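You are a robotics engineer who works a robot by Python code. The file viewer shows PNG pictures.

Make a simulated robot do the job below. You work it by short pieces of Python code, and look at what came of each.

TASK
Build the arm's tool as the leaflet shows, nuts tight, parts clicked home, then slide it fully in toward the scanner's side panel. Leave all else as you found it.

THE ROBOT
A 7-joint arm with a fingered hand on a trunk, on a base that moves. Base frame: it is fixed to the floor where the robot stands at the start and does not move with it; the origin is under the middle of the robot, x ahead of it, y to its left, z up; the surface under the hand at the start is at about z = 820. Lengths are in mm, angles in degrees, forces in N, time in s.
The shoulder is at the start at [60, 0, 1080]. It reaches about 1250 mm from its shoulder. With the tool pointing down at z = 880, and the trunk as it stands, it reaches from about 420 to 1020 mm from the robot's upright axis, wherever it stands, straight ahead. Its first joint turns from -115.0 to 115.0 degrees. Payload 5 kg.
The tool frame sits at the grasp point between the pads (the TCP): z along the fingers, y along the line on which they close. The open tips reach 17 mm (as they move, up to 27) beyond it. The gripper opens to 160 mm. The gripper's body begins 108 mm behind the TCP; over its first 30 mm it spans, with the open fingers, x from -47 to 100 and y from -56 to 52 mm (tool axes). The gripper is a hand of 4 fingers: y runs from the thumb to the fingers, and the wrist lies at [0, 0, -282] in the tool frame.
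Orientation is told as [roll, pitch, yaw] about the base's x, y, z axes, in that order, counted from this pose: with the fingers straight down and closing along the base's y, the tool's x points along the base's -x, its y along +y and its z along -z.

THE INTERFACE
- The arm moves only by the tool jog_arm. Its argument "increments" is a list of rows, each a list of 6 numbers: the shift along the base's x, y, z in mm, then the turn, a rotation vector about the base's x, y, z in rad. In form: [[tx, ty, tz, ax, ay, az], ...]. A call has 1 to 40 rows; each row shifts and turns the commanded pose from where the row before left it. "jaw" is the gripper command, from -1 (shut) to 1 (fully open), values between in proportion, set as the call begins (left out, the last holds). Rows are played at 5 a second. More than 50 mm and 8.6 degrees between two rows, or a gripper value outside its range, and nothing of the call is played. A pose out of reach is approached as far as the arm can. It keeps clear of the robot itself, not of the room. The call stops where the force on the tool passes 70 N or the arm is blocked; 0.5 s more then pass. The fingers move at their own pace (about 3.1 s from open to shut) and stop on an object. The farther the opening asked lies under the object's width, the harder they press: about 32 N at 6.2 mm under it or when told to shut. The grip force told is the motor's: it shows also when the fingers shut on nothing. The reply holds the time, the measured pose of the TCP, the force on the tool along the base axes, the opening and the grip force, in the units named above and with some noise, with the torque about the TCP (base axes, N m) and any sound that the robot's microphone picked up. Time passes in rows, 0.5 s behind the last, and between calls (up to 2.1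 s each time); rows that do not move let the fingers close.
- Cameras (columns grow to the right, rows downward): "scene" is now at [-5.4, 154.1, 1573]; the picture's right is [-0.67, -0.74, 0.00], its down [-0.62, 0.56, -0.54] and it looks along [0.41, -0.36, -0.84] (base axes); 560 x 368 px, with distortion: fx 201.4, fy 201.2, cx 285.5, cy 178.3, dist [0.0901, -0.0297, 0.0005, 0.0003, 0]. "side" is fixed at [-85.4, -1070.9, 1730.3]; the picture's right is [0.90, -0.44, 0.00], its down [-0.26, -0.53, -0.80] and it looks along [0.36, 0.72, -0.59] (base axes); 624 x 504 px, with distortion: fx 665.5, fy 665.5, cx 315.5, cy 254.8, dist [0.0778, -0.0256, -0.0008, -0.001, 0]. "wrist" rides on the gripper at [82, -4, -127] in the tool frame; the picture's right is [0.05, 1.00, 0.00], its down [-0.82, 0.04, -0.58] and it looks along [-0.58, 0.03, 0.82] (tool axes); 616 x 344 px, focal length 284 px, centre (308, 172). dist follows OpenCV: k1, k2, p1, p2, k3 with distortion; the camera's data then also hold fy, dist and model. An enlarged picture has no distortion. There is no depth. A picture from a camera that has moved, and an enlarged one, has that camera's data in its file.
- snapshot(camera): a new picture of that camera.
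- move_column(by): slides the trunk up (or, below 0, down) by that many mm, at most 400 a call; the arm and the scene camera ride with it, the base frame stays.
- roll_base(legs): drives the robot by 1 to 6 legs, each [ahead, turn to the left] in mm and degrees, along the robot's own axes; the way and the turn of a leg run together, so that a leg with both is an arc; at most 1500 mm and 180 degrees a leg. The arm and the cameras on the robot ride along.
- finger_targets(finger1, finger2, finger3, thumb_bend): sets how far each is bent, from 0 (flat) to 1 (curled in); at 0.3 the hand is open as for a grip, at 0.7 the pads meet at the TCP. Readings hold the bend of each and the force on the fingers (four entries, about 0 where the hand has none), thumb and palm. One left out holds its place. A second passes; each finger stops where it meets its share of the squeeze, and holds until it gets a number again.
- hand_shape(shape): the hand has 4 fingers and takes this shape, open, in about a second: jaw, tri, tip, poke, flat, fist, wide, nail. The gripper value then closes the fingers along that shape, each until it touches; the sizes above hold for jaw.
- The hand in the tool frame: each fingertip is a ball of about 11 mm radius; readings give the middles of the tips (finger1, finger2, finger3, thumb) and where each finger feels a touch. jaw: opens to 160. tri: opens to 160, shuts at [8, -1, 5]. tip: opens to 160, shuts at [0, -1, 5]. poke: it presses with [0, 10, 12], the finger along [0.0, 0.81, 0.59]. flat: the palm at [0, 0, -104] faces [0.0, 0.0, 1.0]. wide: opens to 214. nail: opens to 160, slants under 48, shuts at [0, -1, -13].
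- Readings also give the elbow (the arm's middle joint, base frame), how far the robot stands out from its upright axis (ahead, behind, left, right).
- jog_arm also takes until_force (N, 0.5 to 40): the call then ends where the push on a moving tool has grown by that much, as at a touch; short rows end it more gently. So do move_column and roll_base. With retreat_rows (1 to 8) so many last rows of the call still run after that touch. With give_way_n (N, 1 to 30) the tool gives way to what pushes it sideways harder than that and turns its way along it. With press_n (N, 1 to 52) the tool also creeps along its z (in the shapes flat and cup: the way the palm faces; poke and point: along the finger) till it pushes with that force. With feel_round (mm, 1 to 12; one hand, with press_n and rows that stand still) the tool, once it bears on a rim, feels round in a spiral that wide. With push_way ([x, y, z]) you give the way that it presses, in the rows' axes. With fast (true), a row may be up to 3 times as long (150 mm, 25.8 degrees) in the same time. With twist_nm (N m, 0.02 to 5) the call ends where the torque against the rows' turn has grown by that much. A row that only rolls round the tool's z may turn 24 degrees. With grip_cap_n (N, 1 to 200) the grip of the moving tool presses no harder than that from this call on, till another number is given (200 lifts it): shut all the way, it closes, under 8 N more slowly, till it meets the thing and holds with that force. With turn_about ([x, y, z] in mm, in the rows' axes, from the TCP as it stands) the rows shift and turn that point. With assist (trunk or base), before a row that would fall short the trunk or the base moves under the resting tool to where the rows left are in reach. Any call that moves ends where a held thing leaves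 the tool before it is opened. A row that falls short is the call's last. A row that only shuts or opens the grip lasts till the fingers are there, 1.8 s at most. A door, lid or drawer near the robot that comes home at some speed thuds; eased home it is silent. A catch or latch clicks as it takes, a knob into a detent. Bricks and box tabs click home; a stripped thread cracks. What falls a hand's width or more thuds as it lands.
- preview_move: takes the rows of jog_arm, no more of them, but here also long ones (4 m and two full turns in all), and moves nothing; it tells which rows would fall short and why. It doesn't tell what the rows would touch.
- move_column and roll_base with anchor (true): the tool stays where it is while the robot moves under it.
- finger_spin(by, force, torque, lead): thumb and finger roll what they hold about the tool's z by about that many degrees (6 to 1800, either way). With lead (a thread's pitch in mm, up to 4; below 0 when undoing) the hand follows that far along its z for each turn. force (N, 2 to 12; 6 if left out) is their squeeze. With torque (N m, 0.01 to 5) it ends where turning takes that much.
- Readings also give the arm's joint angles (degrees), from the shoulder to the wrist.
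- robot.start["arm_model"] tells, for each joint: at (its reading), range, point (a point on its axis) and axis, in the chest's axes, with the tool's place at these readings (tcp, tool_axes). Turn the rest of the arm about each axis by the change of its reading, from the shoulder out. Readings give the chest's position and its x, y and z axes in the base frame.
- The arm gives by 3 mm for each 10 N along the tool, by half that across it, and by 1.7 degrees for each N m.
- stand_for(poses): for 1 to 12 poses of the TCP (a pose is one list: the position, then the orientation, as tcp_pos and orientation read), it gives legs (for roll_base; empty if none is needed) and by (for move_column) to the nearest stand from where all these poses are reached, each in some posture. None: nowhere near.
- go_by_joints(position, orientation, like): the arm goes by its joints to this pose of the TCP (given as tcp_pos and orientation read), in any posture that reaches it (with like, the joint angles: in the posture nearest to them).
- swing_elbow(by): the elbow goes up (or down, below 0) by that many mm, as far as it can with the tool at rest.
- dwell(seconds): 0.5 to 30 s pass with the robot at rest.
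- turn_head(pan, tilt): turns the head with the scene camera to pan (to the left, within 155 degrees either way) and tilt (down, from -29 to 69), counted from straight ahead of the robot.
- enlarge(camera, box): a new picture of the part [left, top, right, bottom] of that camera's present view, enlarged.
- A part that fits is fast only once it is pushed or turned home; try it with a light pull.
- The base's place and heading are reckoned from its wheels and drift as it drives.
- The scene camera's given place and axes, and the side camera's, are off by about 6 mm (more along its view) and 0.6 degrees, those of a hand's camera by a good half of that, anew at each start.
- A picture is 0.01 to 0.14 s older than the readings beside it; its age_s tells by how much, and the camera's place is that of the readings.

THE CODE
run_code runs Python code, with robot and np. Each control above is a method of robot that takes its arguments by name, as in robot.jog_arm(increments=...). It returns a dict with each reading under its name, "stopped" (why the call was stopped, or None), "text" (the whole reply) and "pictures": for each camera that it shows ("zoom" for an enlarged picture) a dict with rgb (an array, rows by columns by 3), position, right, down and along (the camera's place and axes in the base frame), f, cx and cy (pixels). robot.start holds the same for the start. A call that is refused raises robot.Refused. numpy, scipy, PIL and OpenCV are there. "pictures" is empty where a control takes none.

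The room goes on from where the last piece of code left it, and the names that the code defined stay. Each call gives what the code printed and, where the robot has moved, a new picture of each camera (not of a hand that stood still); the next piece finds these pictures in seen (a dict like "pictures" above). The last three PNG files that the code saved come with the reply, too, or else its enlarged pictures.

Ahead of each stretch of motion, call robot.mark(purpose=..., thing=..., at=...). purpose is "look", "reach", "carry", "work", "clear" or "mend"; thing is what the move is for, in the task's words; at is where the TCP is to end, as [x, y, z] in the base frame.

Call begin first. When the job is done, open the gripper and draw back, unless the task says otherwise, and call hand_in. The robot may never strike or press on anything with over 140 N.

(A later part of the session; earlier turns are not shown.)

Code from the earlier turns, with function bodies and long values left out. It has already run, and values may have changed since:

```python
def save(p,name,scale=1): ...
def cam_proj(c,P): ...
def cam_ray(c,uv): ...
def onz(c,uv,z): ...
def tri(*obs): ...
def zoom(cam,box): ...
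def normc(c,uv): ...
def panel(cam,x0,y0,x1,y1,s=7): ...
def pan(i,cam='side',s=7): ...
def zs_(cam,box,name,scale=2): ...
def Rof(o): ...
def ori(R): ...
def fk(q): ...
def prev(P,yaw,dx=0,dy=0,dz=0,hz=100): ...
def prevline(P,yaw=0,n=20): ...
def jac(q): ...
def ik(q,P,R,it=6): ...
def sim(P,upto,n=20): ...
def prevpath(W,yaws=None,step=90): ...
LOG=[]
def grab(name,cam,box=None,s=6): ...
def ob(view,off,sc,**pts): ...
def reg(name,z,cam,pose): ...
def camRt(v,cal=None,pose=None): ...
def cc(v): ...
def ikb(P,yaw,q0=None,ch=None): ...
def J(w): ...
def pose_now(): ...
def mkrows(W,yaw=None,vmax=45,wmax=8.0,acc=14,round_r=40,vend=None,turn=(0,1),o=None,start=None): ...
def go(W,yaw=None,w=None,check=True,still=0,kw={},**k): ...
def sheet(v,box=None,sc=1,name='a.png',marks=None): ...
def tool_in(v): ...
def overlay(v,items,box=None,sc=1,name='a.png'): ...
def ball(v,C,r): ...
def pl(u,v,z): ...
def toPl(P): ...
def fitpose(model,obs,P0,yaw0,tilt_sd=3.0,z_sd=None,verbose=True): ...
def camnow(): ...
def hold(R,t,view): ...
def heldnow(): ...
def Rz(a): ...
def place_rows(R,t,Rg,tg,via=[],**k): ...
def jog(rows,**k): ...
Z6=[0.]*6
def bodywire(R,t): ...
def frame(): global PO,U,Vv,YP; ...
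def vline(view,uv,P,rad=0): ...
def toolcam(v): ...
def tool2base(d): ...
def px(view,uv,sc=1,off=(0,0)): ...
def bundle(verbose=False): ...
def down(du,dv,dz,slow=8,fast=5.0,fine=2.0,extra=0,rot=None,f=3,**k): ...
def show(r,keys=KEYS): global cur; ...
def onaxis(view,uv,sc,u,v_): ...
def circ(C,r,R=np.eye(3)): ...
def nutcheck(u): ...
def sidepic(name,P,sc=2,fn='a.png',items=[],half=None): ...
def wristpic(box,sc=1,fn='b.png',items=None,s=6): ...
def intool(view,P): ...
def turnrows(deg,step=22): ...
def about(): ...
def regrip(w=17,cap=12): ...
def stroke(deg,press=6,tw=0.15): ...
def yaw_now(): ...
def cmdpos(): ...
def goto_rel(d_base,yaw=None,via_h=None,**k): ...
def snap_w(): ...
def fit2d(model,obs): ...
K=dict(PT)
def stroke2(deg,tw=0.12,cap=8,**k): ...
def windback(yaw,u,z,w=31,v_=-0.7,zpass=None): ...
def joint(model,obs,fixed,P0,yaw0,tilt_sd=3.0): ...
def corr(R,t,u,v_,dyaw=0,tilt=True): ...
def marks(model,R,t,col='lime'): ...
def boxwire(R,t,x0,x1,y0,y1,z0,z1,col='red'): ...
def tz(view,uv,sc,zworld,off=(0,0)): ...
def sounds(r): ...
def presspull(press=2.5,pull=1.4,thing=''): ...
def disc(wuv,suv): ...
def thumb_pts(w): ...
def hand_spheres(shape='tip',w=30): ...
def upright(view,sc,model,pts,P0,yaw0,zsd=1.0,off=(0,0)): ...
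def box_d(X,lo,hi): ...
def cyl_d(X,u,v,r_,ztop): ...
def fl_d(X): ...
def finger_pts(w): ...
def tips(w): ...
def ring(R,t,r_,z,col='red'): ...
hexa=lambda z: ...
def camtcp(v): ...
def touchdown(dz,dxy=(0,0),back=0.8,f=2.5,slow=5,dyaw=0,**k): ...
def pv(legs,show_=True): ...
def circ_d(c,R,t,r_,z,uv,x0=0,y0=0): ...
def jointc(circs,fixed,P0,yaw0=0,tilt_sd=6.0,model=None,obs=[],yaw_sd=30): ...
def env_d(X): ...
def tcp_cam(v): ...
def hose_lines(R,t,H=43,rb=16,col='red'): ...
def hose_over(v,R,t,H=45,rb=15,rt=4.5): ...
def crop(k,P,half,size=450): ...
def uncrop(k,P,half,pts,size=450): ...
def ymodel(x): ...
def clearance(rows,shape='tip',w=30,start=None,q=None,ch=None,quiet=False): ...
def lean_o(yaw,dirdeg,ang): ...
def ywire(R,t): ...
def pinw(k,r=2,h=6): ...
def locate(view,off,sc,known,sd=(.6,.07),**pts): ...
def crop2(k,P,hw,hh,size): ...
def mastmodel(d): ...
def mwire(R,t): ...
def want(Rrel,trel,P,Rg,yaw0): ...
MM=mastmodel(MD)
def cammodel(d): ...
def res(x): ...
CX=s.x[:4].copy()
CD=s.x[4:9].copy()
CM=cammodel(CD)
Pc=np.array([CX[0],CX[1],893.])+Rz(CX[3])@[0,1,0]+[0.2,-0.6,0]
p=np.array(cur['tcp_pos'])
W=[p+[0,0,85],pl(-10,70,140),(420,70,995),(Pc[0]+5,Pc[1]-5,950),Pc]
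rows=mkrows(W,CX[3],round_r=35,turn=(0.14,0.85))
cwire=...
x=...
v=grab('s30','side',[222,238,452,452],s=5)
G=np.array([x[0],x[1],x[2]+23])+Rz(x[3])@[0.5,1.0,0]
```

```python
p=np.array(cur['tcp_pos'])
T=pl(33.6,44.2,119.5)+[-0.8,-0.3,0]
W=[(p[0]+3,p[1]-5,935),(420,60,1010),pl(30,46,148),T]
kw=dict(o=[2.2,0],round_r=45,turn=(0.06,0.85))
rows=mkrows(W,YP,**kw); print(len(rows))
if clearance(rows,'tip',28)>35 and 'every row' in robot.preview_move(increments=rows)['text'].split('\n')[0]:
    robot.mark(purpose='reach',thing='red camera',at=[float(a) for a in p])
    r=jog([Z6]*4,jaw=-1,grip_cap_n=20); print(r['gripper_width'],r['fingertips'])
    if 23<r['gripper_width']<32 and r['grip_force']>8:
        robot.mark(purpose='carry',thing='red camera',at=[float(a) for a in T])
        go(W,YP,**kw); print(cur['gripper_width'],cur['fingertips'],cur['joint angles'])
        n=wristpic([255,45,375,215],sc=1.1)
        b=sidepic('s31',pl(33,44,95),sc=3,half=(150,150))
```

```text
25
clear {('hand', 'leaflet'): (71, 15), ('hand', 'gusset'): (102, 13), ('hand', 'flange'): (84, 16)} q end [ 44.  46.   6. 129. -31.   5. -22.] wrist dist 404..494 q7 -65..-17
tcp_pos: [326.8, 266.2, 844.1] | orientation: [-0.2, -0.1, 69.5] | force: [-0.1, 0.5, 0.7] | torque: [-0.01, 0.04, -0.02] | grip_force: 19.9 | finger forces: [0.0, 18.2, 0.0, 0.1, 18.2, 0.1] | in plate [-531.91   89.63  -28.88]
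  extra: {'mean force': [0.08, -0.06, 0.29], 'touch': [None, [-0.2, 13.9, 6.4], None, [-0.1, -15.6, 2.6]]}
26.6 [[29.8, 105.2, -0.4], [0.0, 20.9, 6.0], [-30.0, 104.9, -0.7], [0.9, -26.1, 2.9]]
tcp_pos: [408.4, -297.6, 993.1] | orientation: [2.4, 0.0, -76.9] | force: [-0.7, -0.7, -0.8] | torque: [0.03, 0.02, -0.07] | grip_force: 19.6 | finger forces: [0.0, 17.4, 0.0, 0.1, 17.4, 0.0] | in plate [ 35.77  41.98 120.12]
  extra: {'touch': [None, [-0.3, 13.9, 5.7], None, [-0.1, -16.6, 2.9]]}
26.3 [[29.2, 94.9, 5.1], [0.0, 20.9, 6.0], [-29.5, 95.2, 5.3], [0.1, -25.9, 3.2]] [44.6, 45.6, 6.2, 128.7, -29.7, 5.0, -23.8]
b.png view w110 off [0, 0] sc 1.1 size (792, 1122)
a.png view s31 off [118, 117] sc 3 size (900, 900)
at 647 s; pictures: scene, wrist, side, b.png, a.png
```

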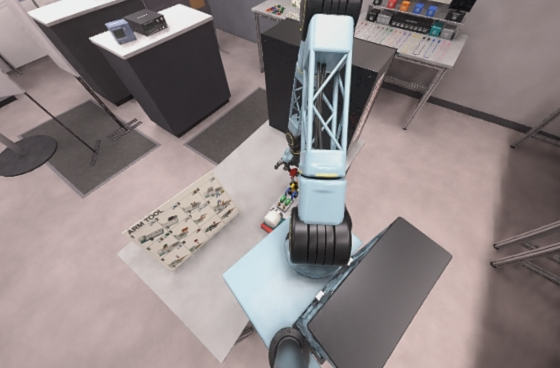

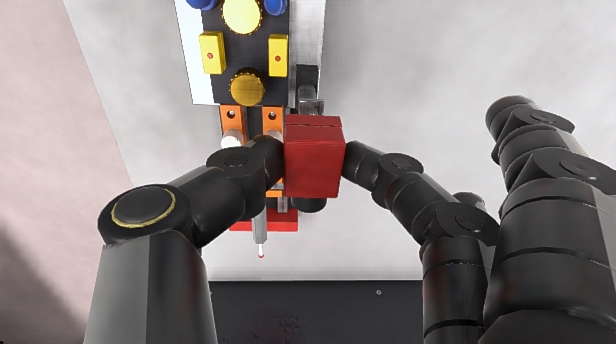

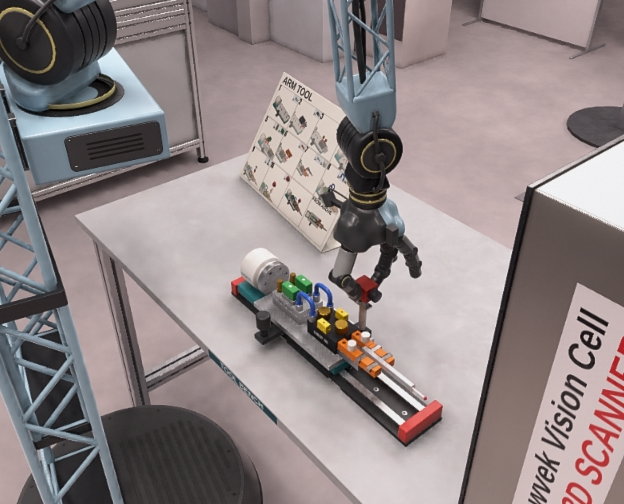

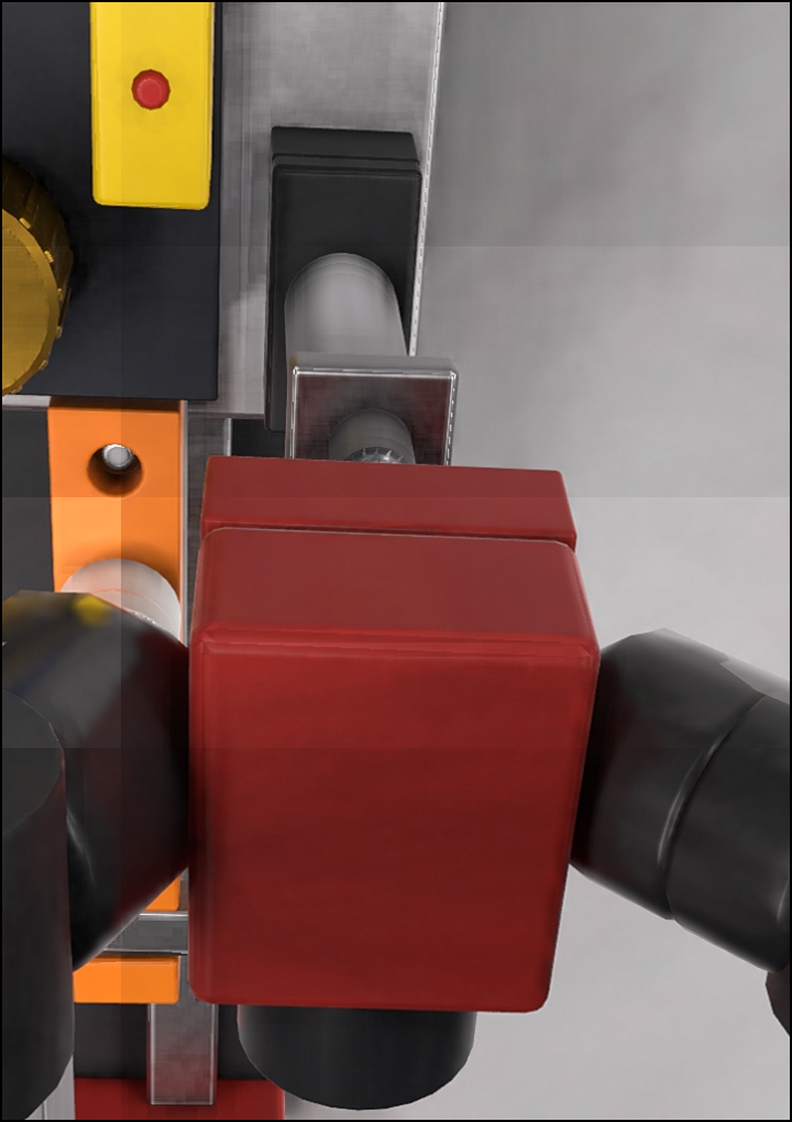

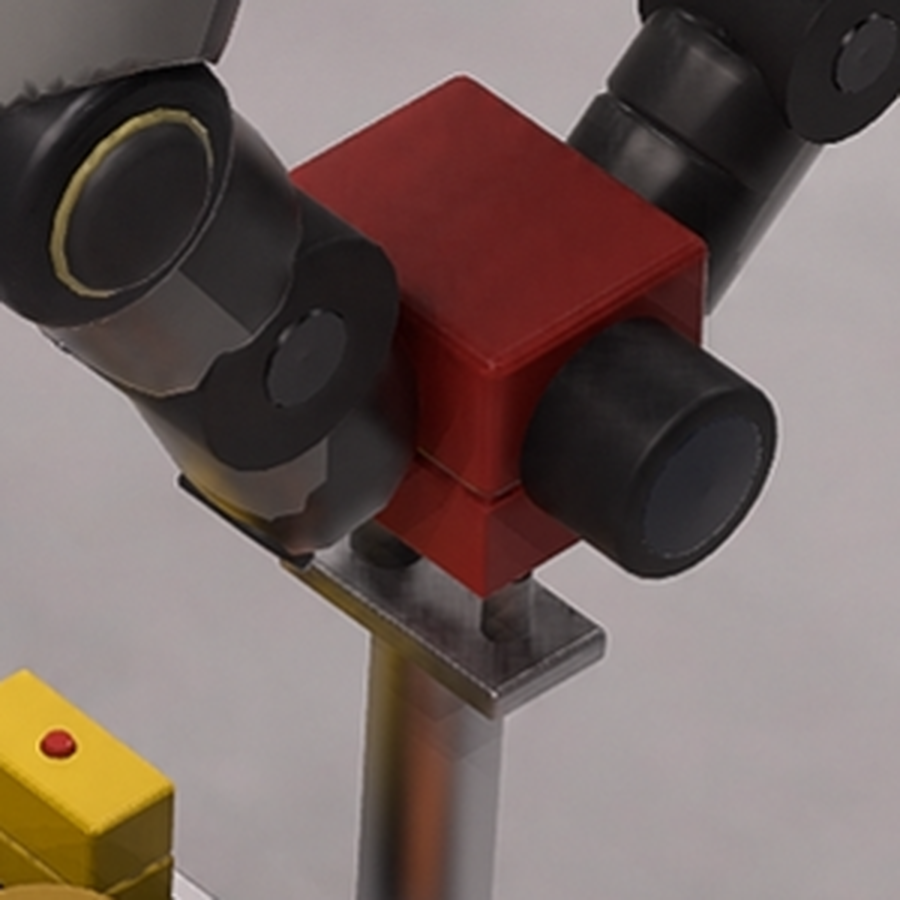

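```python
for k,p in MM.items(): K['M_'+k]=pl(33.2+p[0],44+p[1],p[2])
obs=[('w110',(0,0),1.1,{'brN':(208,458),'brF':(560,472),'trN':(198,638),'trF':(595,650),'tfN':(193,1000),'tfF':(545,1008)}),
('s31',(118,117),3,{'trF':(461,76),'tfF':(705,247),'tfN':(490,368),'bfN':(484,597)})]
fixed=[('w110',(0,0),1.1,{'M_brN':(272,128),'M_brF':(413,133),'M_trN':(274,166),'M_trF':(421,171),'M_prN':(294,369),'M_prF':(457,373),'ledF':(151,91),'q_cFF':(217,399),'q_dF':(117,456)}),
('s31',(118,117),3,{'M_pfN':(497,693),'M_pfF':(604,634),'ledF':(58,740)})]
R,t=joint(CM,obs,fixed,pl(35,43,97),YP,tilt_sd=4)
print(corr(R,t,33.3,44.0))
it=cwire(R,t)+mwire(Rz(YP),pl(33.2,44,0))
overlay('w110',it,sc=1.1,name='b.png'); overlay('s31',it,box=[118,117,418,417],sc=3,name='a.png')
```

```text
in plate [35.48 43.57 98.04] dyaw 0.31 tilt [ 0.89 -1.29] sd [0.13 0.16 0.16 0.27 0.25 0.2 ] cam [ 0.83  0.27 -0.53]
 res {'s31:M_pfN': [-1.0, 1.7]}
(np.float64(-2.1757249210316942), np.float64(0.43037082157833595), array([-0.02,  0.02, -0.01]), [1.4771149083156843, 0.6466190840828858, -22.082911346243577])
b.png view w110 off [0, 0] sc 1.1 size (792, 1122)
a.png view s31 off [118, 117] sc 3 size (900, 900)
at 647 s; pictures: b.png, a.png
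```

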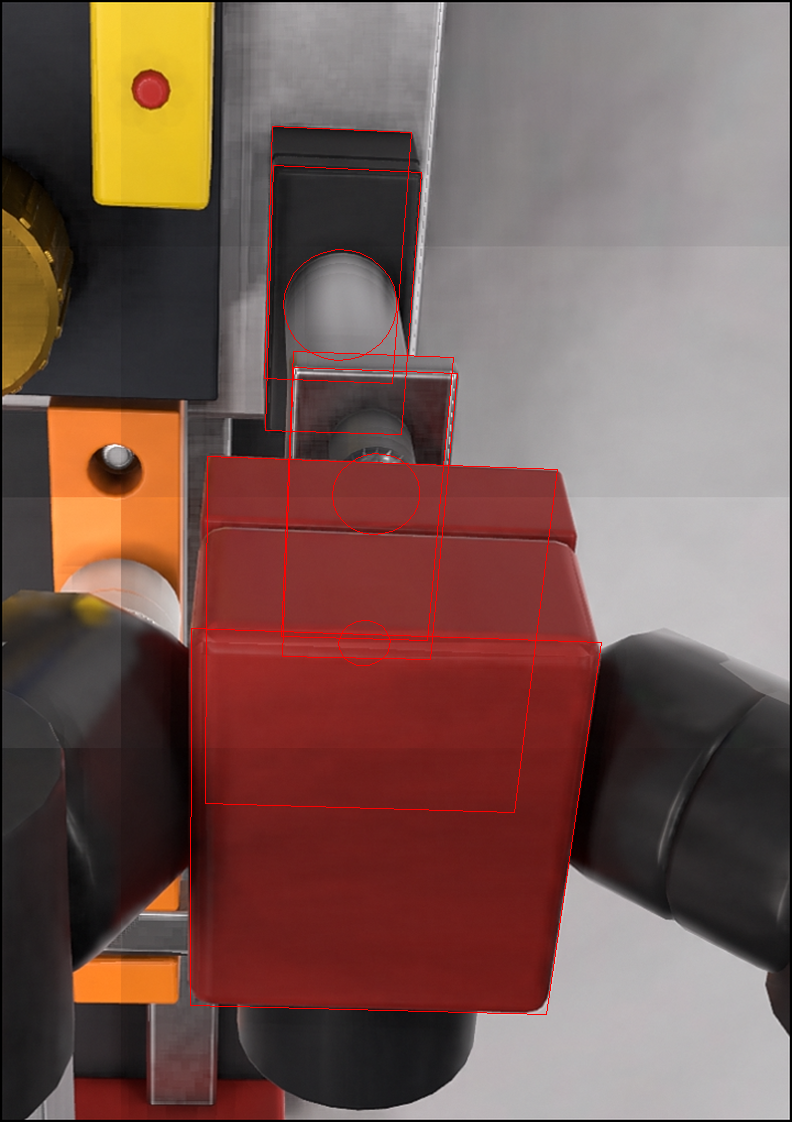

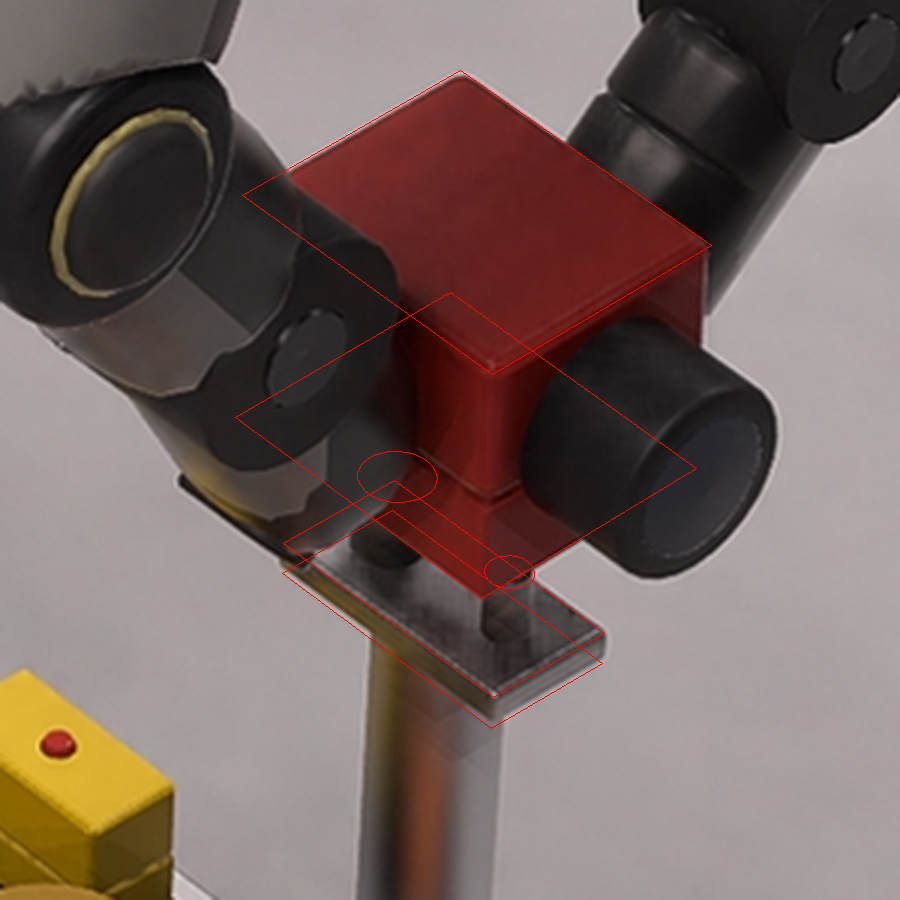

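```python
robot.mark(purpose='carry',thing='red camera',at=[float(x) for x in pl(33.5,42.4,113)])
c=-2.25*U+0.45*Vv
p0=np.array(cur['tcp_pos'])
r=jog([[c[0]/3,c[1]/3,-2.35,0,0,0]]*3+[Z6])
print('predicted',toPl(t+np.array(cur['tcp_pos'])-p0))
n=wristpic([255,45,375,215],sc=1.1)
b=sidepic('s32',pl(33,44,95),sc=3,half=(150,150))
```

```text
tcp_pos: [409.4, -293.7, 984.7] | orientation: [2.4, -0.1, -76.9] | force: [0.2, -0.6, -1.6] | torque: [0.03, 0.04, 0.01] | grip_force: 20.0 | finger forces: [0.0, 17.5, 0.1, 0.1, 17.5, 0.0] | in plate [ 32.2   43.84 111.72]
  extra: {'touch': [None, [0.5, 13.6, 6.1], None, [0.4, -15.8, 2.5]]}
predicted [31.9  45.42 89.64]
b.png view w111 off [0, 0] sc 1.1 size (792, 1122)
a.png view s32 off [118, 117] sc 3 size (900, 900)
at 648 s; pictures: scene, wrist, side, b.png, a.png
```

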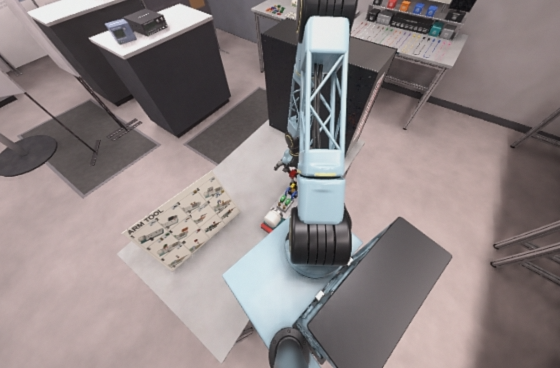

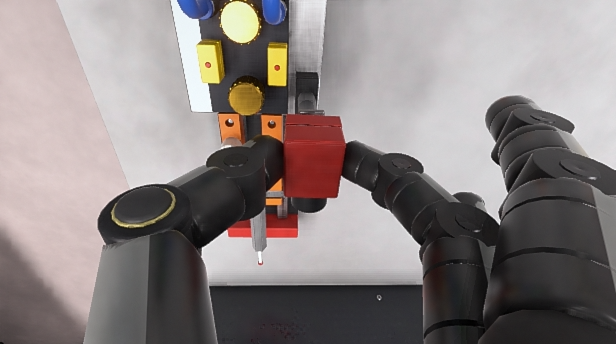

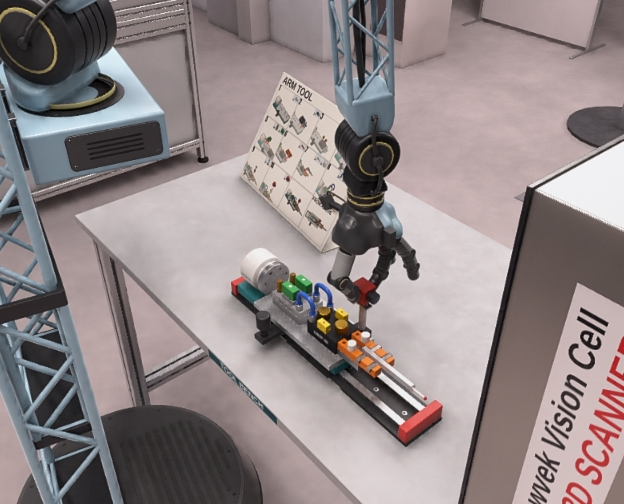

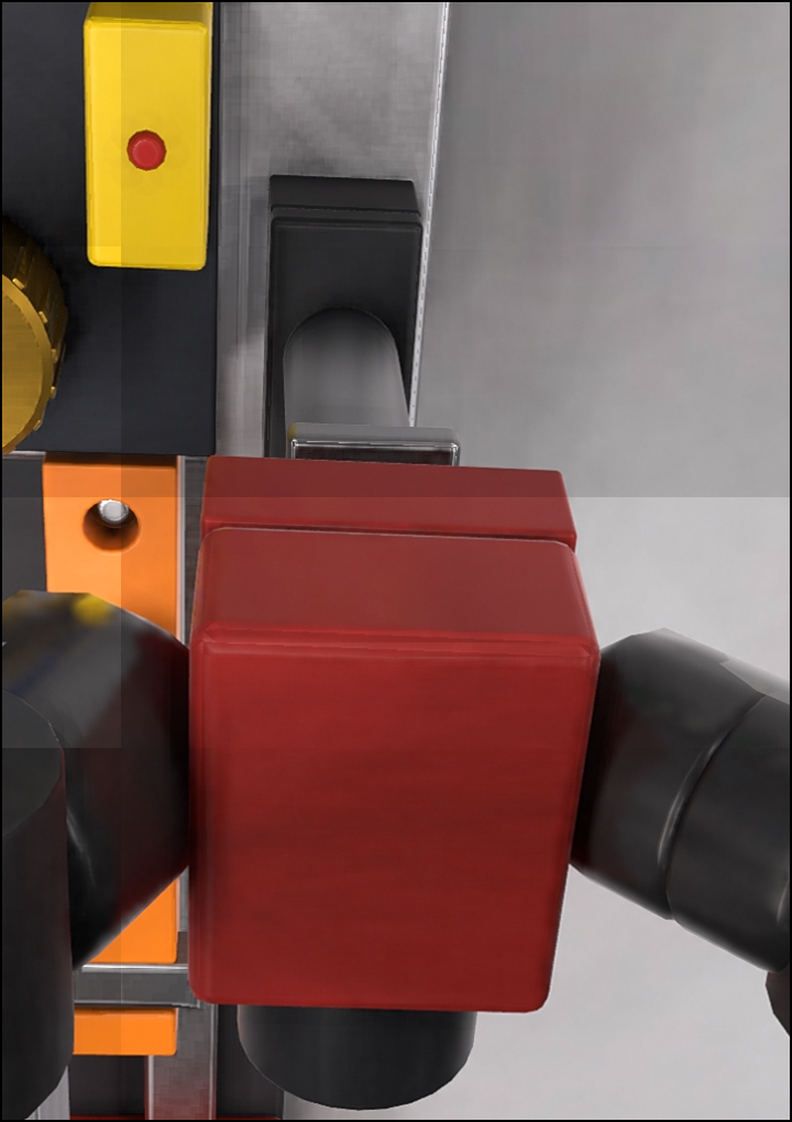

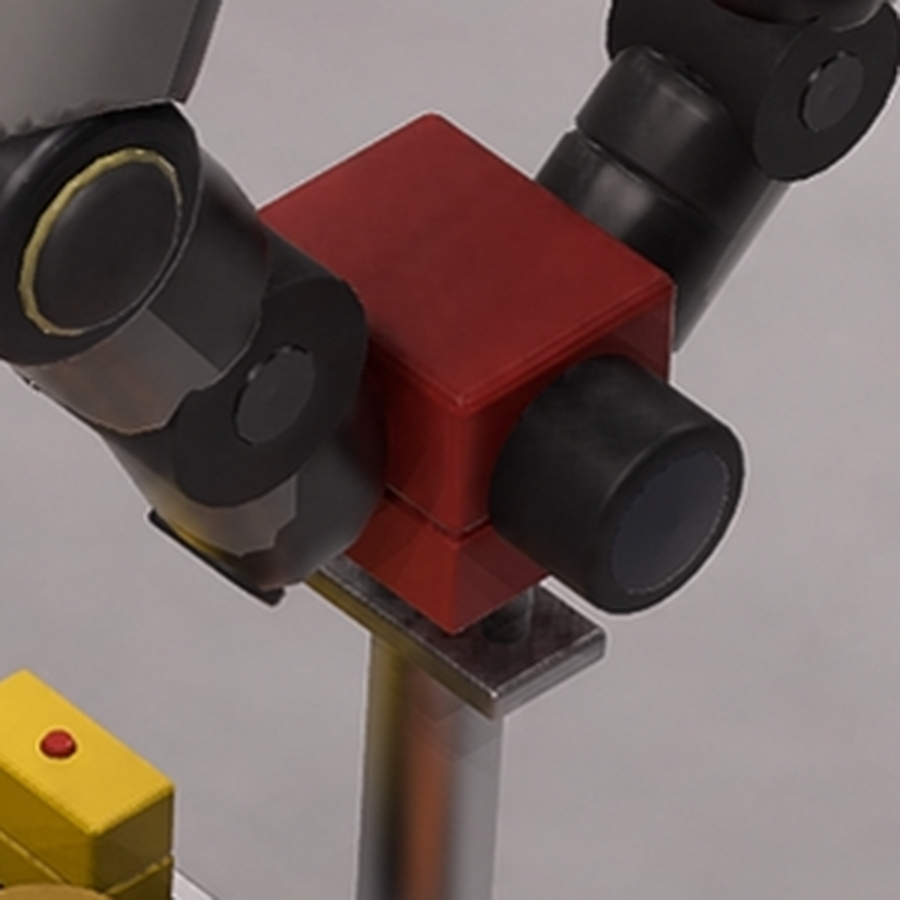

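```python
obs=[('w111',(0,0),1.1,{'brN':(208,458),'brF':(560,472),'trN':(198,638),'trF':(595,650),'tfN':(193,1000),'tfF':(545,1008)}),
('s32',(118,117),3,{'trF':(430,114),'tfF':(673,283),'tfN':(459,404),'bfN':(453,634)})]
fixed=[('w111',(0,0),1.1,{'M_brN':(271,176),'M_brF':(414,181),'M_trN':(273,218),'M_trF':(422,223),'M_prN':(292,440),'M_prF':(459,445),'ledF':(146,152),'q_cFF':(215,454),'q_dF':(113,511)})]
R,t=joint(CM,obs,fixed,pl(32,44,91),YP,tilt_sd=4)
print(corr(R,t,33.2,44.0))
```

```text
in plate [31.45 43.74 90.64] dyaw 0.34 tilt [ 0.72 -1.29] sd [0.13 0.15 0.15 0.27 0.25 0.19] cam [0.45 0.8  0.5 ]
 res {}
(np.float64(1.7500294497229838), np.float64(0.25573329277787593), array([-0.01,  0.02, -0.01]), [-0.2606066776392595, 0.7080535946777218, -21.07402402760374])
at 648 s; pictures: none, as the robot has not moved
```

```python
robot.mark(purpose='work',thing='red camera',at=[float(x) for x in pl(33.8,43.8,98)])
c=1.15*U+0.2*Vv
rows=[[c[0],c[1],-0.6,0,0,0]]+[[0,0,-1.2,0,0,0]]*16
r=jog(rows,until_force=12); print(sounds(r),r['fingertips'],r['gripper_width'])
b=sidepic('s33',pl(33,44,95),sc=3,half=(150,150),items=cwire(Rz(YP),pl(33.2,44,77.6)))
```

```text
tcp_pos: [410.0, -294.0, 972.5] | orientation: [2.4, -0.1, -76.9] | force: [-0.5, 0.5, 3.4] | torque: [-0.04, 0.04, 0.01] | grip_force: 20.6 | finger forces: [0.1, 19.2, 0.1, 0.1, 19.3, 0.0] | in plate [32.63 44.36 99.52]
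STOPPED: stopped in row 16: the force on the tool changed by as much as was asked; the commanded po
  extra: {'touch': [None, [0.1, 15.0, 6.0], None, [-0.4, -16.0, 3.2]], 'heard': 'snap, pop'}
['heard: snap, pop'] [[29.2, 94.9, 5.1], [0.2, 22.3, 6.5], [-29.5, 95.2, 5.3], [0.1, -25.9, 3.2]] 26.6
a.png view s33 off [118, 117] sc 3 size (900, 900)
at 652 s; pictures: scene, wrist, side, a.png
```

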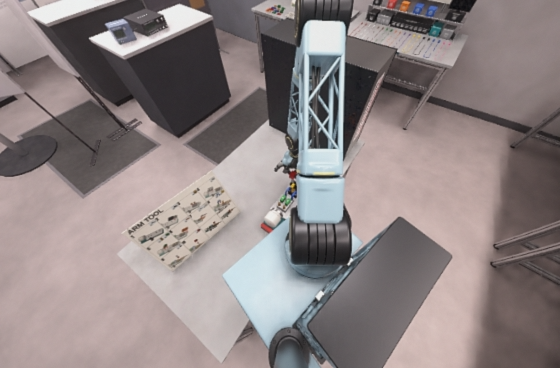

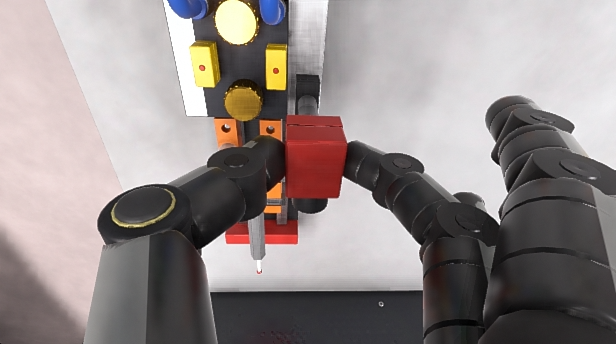

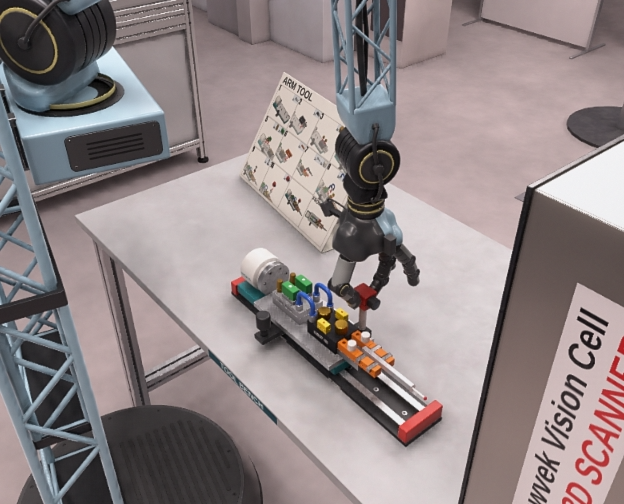

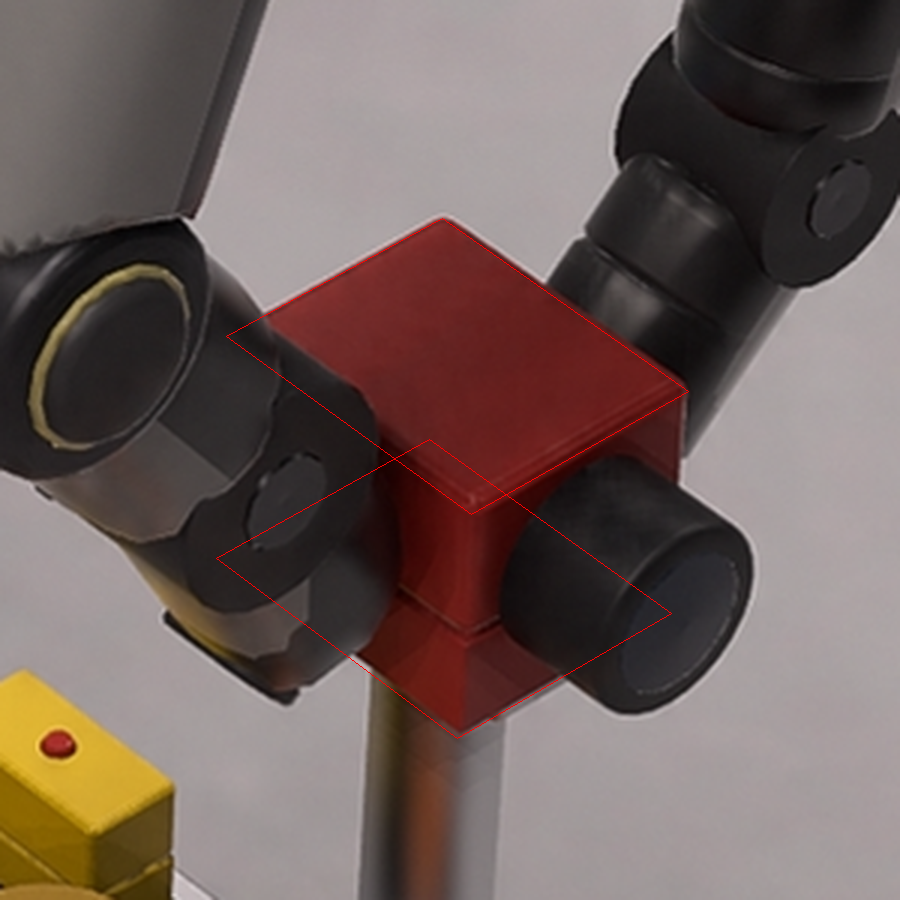

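```python
print(cur['text'])
print([(r.get('clock'),r.get('heard')) for r in LOG if r.get('heard')])
it=cwire(Rz(YP),pl(33.2,44,77.6))+mwire(Rz(YP),pl(33.2,44,0))
b=sidepic('s34',pl(33,40,55),sc=2.6,half=(160,170),items=mwire(Rz(YP),pl(33.2,44,0)))
n=wristpic([255,45,375,215],sc=1.1)
```

```text
clock: 651.6
tcp_pos: [410.0, -294.0, 972.5]
orientation: [2.4, -0.1, -76.9]
force: [-0.5, 0.5, 3.4]
torque: [-0.04, 0.04, 0.01]
gripper_width: 26.6
grip_force: 20.6
shape: tip
bend: [0.27, 0.65, 0.27, 0.63]
finger forces: [0.1, 19.2, 0.1, 0.1, 19.3, 0.0]
fingertips: [[29.2, 94.9, 5.1], [0.2, 22.3, 6.5], [-29.5, 95.2, 5.3], [0.1, -25.9, 3.2]]
touch: [-, [0.1, 15.0, 6.0], -, [-0.4, -16.0, 3.2]]
joint angles: [42.7, 48.0, 4.3, 128.2, -29.7, 2.7, -23.3]
elbow: [324.2, -268.4, 1708.1]
joints allow a turn about the tool's z of: [300.0, -200.0]
trunk travel left (down, up): [-763.0, 227.0]
robot x, y, heading: [-32.9, 1.2, -0.2]
stands out: [555.0, 310.0, 350.0, 371.0]
chest position: [-31.7, 0.2, 1407.3]
chest axes: [[1.0, 0.0, 0.0], [0.0, 1.0, 0.0], [0.0, 0.0, 1.0]]
head pan, tilt: [-41.9, 57.0]
heard: snap, pop
stopped in row 16: the force on the tool changed by as much as was asked; the commanded pose now lies on the row's line, as far along as the tool got
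[(320.4, 'snap'), (342.0, 'snap'), (363.5, 'snap'), (383.5, 'snap'), (474.5, 'snap'), (492.9, 'snap'), (524.1, 'snap'), (544.8, 'snap'), (562.6, 'snap'), (582.0, 'snap'), (610.9, 'snap'), (630.5, 'snap'), (651.6, 'snap, pop')]
a.png view s34 off [110, 96] sc 2.6 size (832, 884)
b.png view w112 off [0, 0] sc 1.1 size (792, 1122)
at 652 s; pictures: a.png, b.png
```

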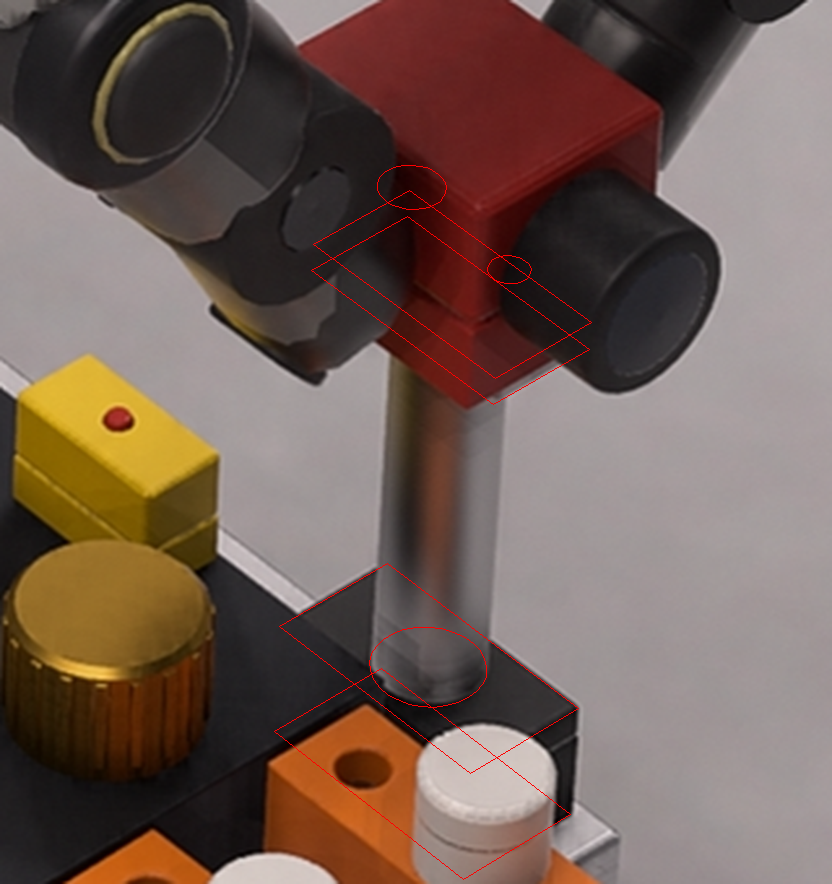

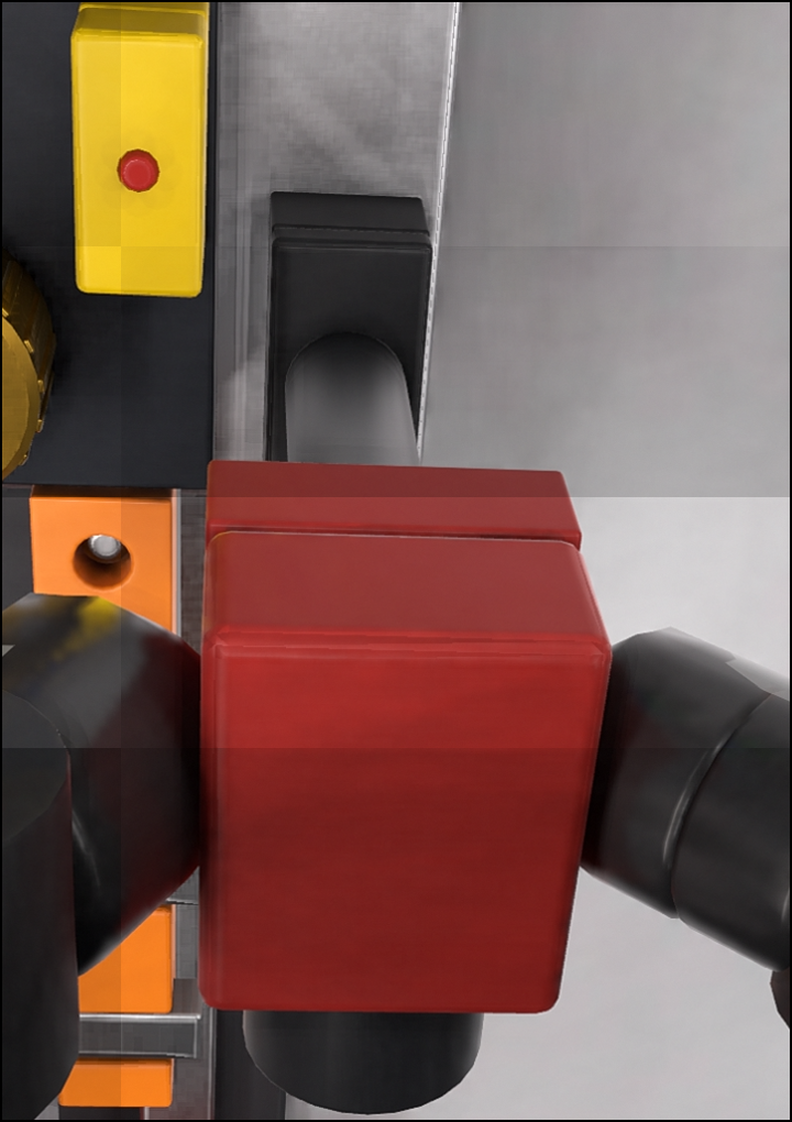

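```python
robot.mark(purpose='work',thing='red camera (light pull)',at=[float(x) for x in pl(32.6,44.4,102.5)])
r=jog([[0,0,1.7,0,0,0]]*2+[Z6]*2); print(sounds(r))
b=sidepic('s35',pl(33,40,55),sc=2.6,half=(160,170),items=mwire(Rz(YP),pl(33.2,44,0)))
n=wristpic([255,45,375,215],sc=1.1)
```

```text
tcp_pos: [409.5, -295.2, 974.1] | orientation: [2.5, 0.0, -76.8] | force: [0.1, 0.3, -1.0] | torque: [0.01, 0.0, -0.01] | grip_force: 19.8 | finger forces: [0.1, 18.4, 0.0, 0.0, 18.3, 0.1] | in plate [ 33.68  43.6  101.12]
  extra: {'mean force': [0.27, 0.14, -1.23], 'touch': [None, [-0.3, 14.6, 5.9], None, [0.4, -15.0, 3.3]]}
[]
a.png view s35 off [110, 96] sc 2.6 size (832, 884)
b.png view w113 off [0, 0] sc 1.1 size (792, 1122)
at 653 s; pictures: scene, wrist, side, a.png, b.png
```

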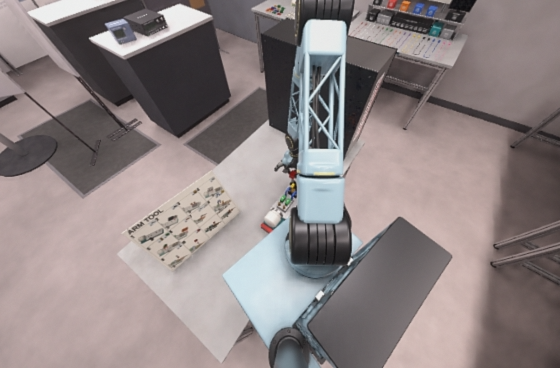

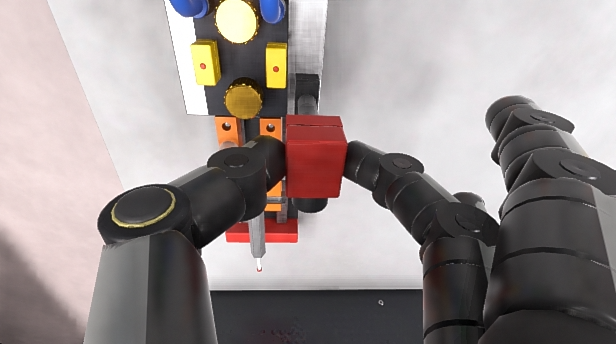

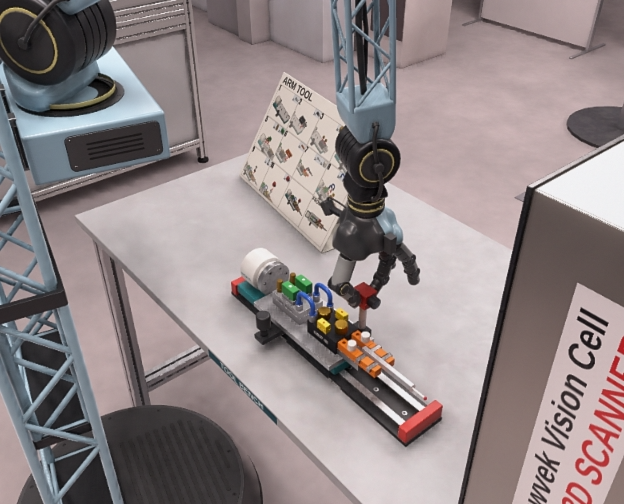

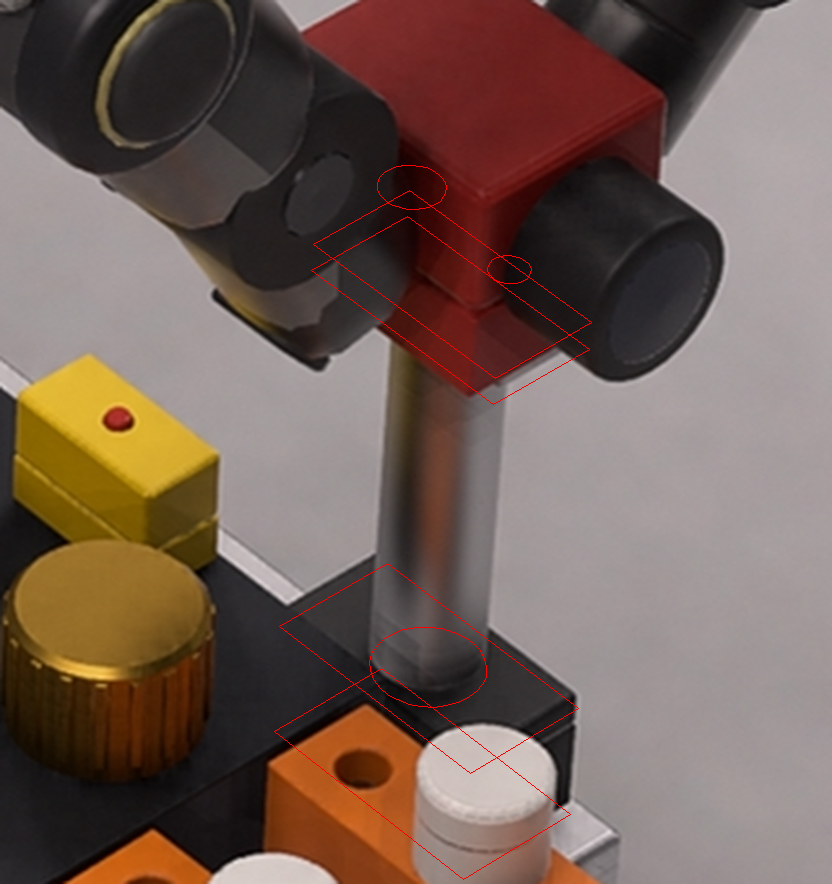

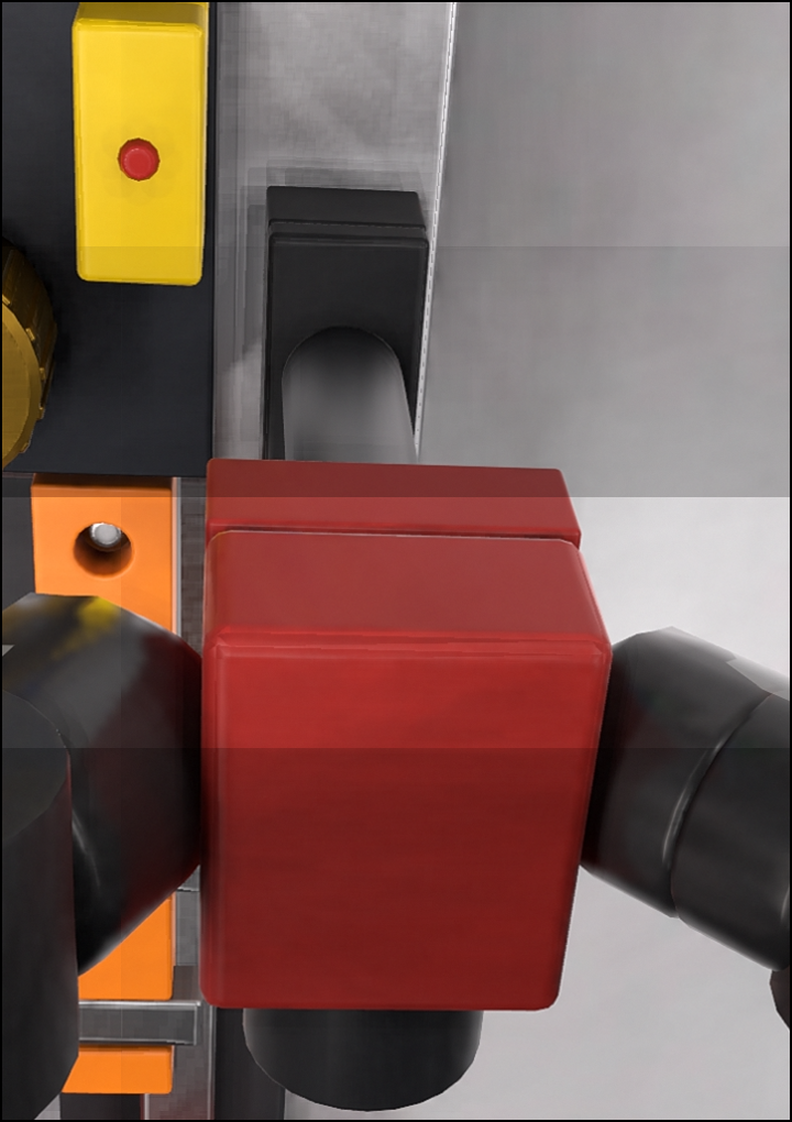

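```python
robot.mark(purpose='mend',thing='mast with red camera',at=[float(x) for x in pl(33.6,43.6,113.5)])
r=jog([[0,0,a,0,0,0] for a in (2,3.5,3.5,2.5,1)]+[Z6]); print(sounds(r))
b=sidepic('s36',pl(33,40,65),sc=2.4,half=(165,200))
n=wristpic([255,45,375,215],sc=1.1)
```

```text
tcp_pos: [407.7, -294.3, 987.5] | orientation: [2.4, 0.0, -76.8] | force: [0.6, 0.5, -1.3] | torque: [-0.02, 0.03, -0.02] | grip_force: 20.1 | finger forces: [0.0, 18.4, 0.0, 0.1, 18.3, 0.0] | in plate [ 32.4   42.05 114.52]
  extra: {'touch': [None, [-0.1, 14.4, 5.3], None, [0.2, -15.9, 2.7]]}
[]
a.png view s36 off [106, 65] sc 2.4 size (792, 960)
b.png view w114 off [0, 0] sc 1.1 size (792, 1122)
at 654 s; pictures: scene, wrist, side, a.png, b.png
```

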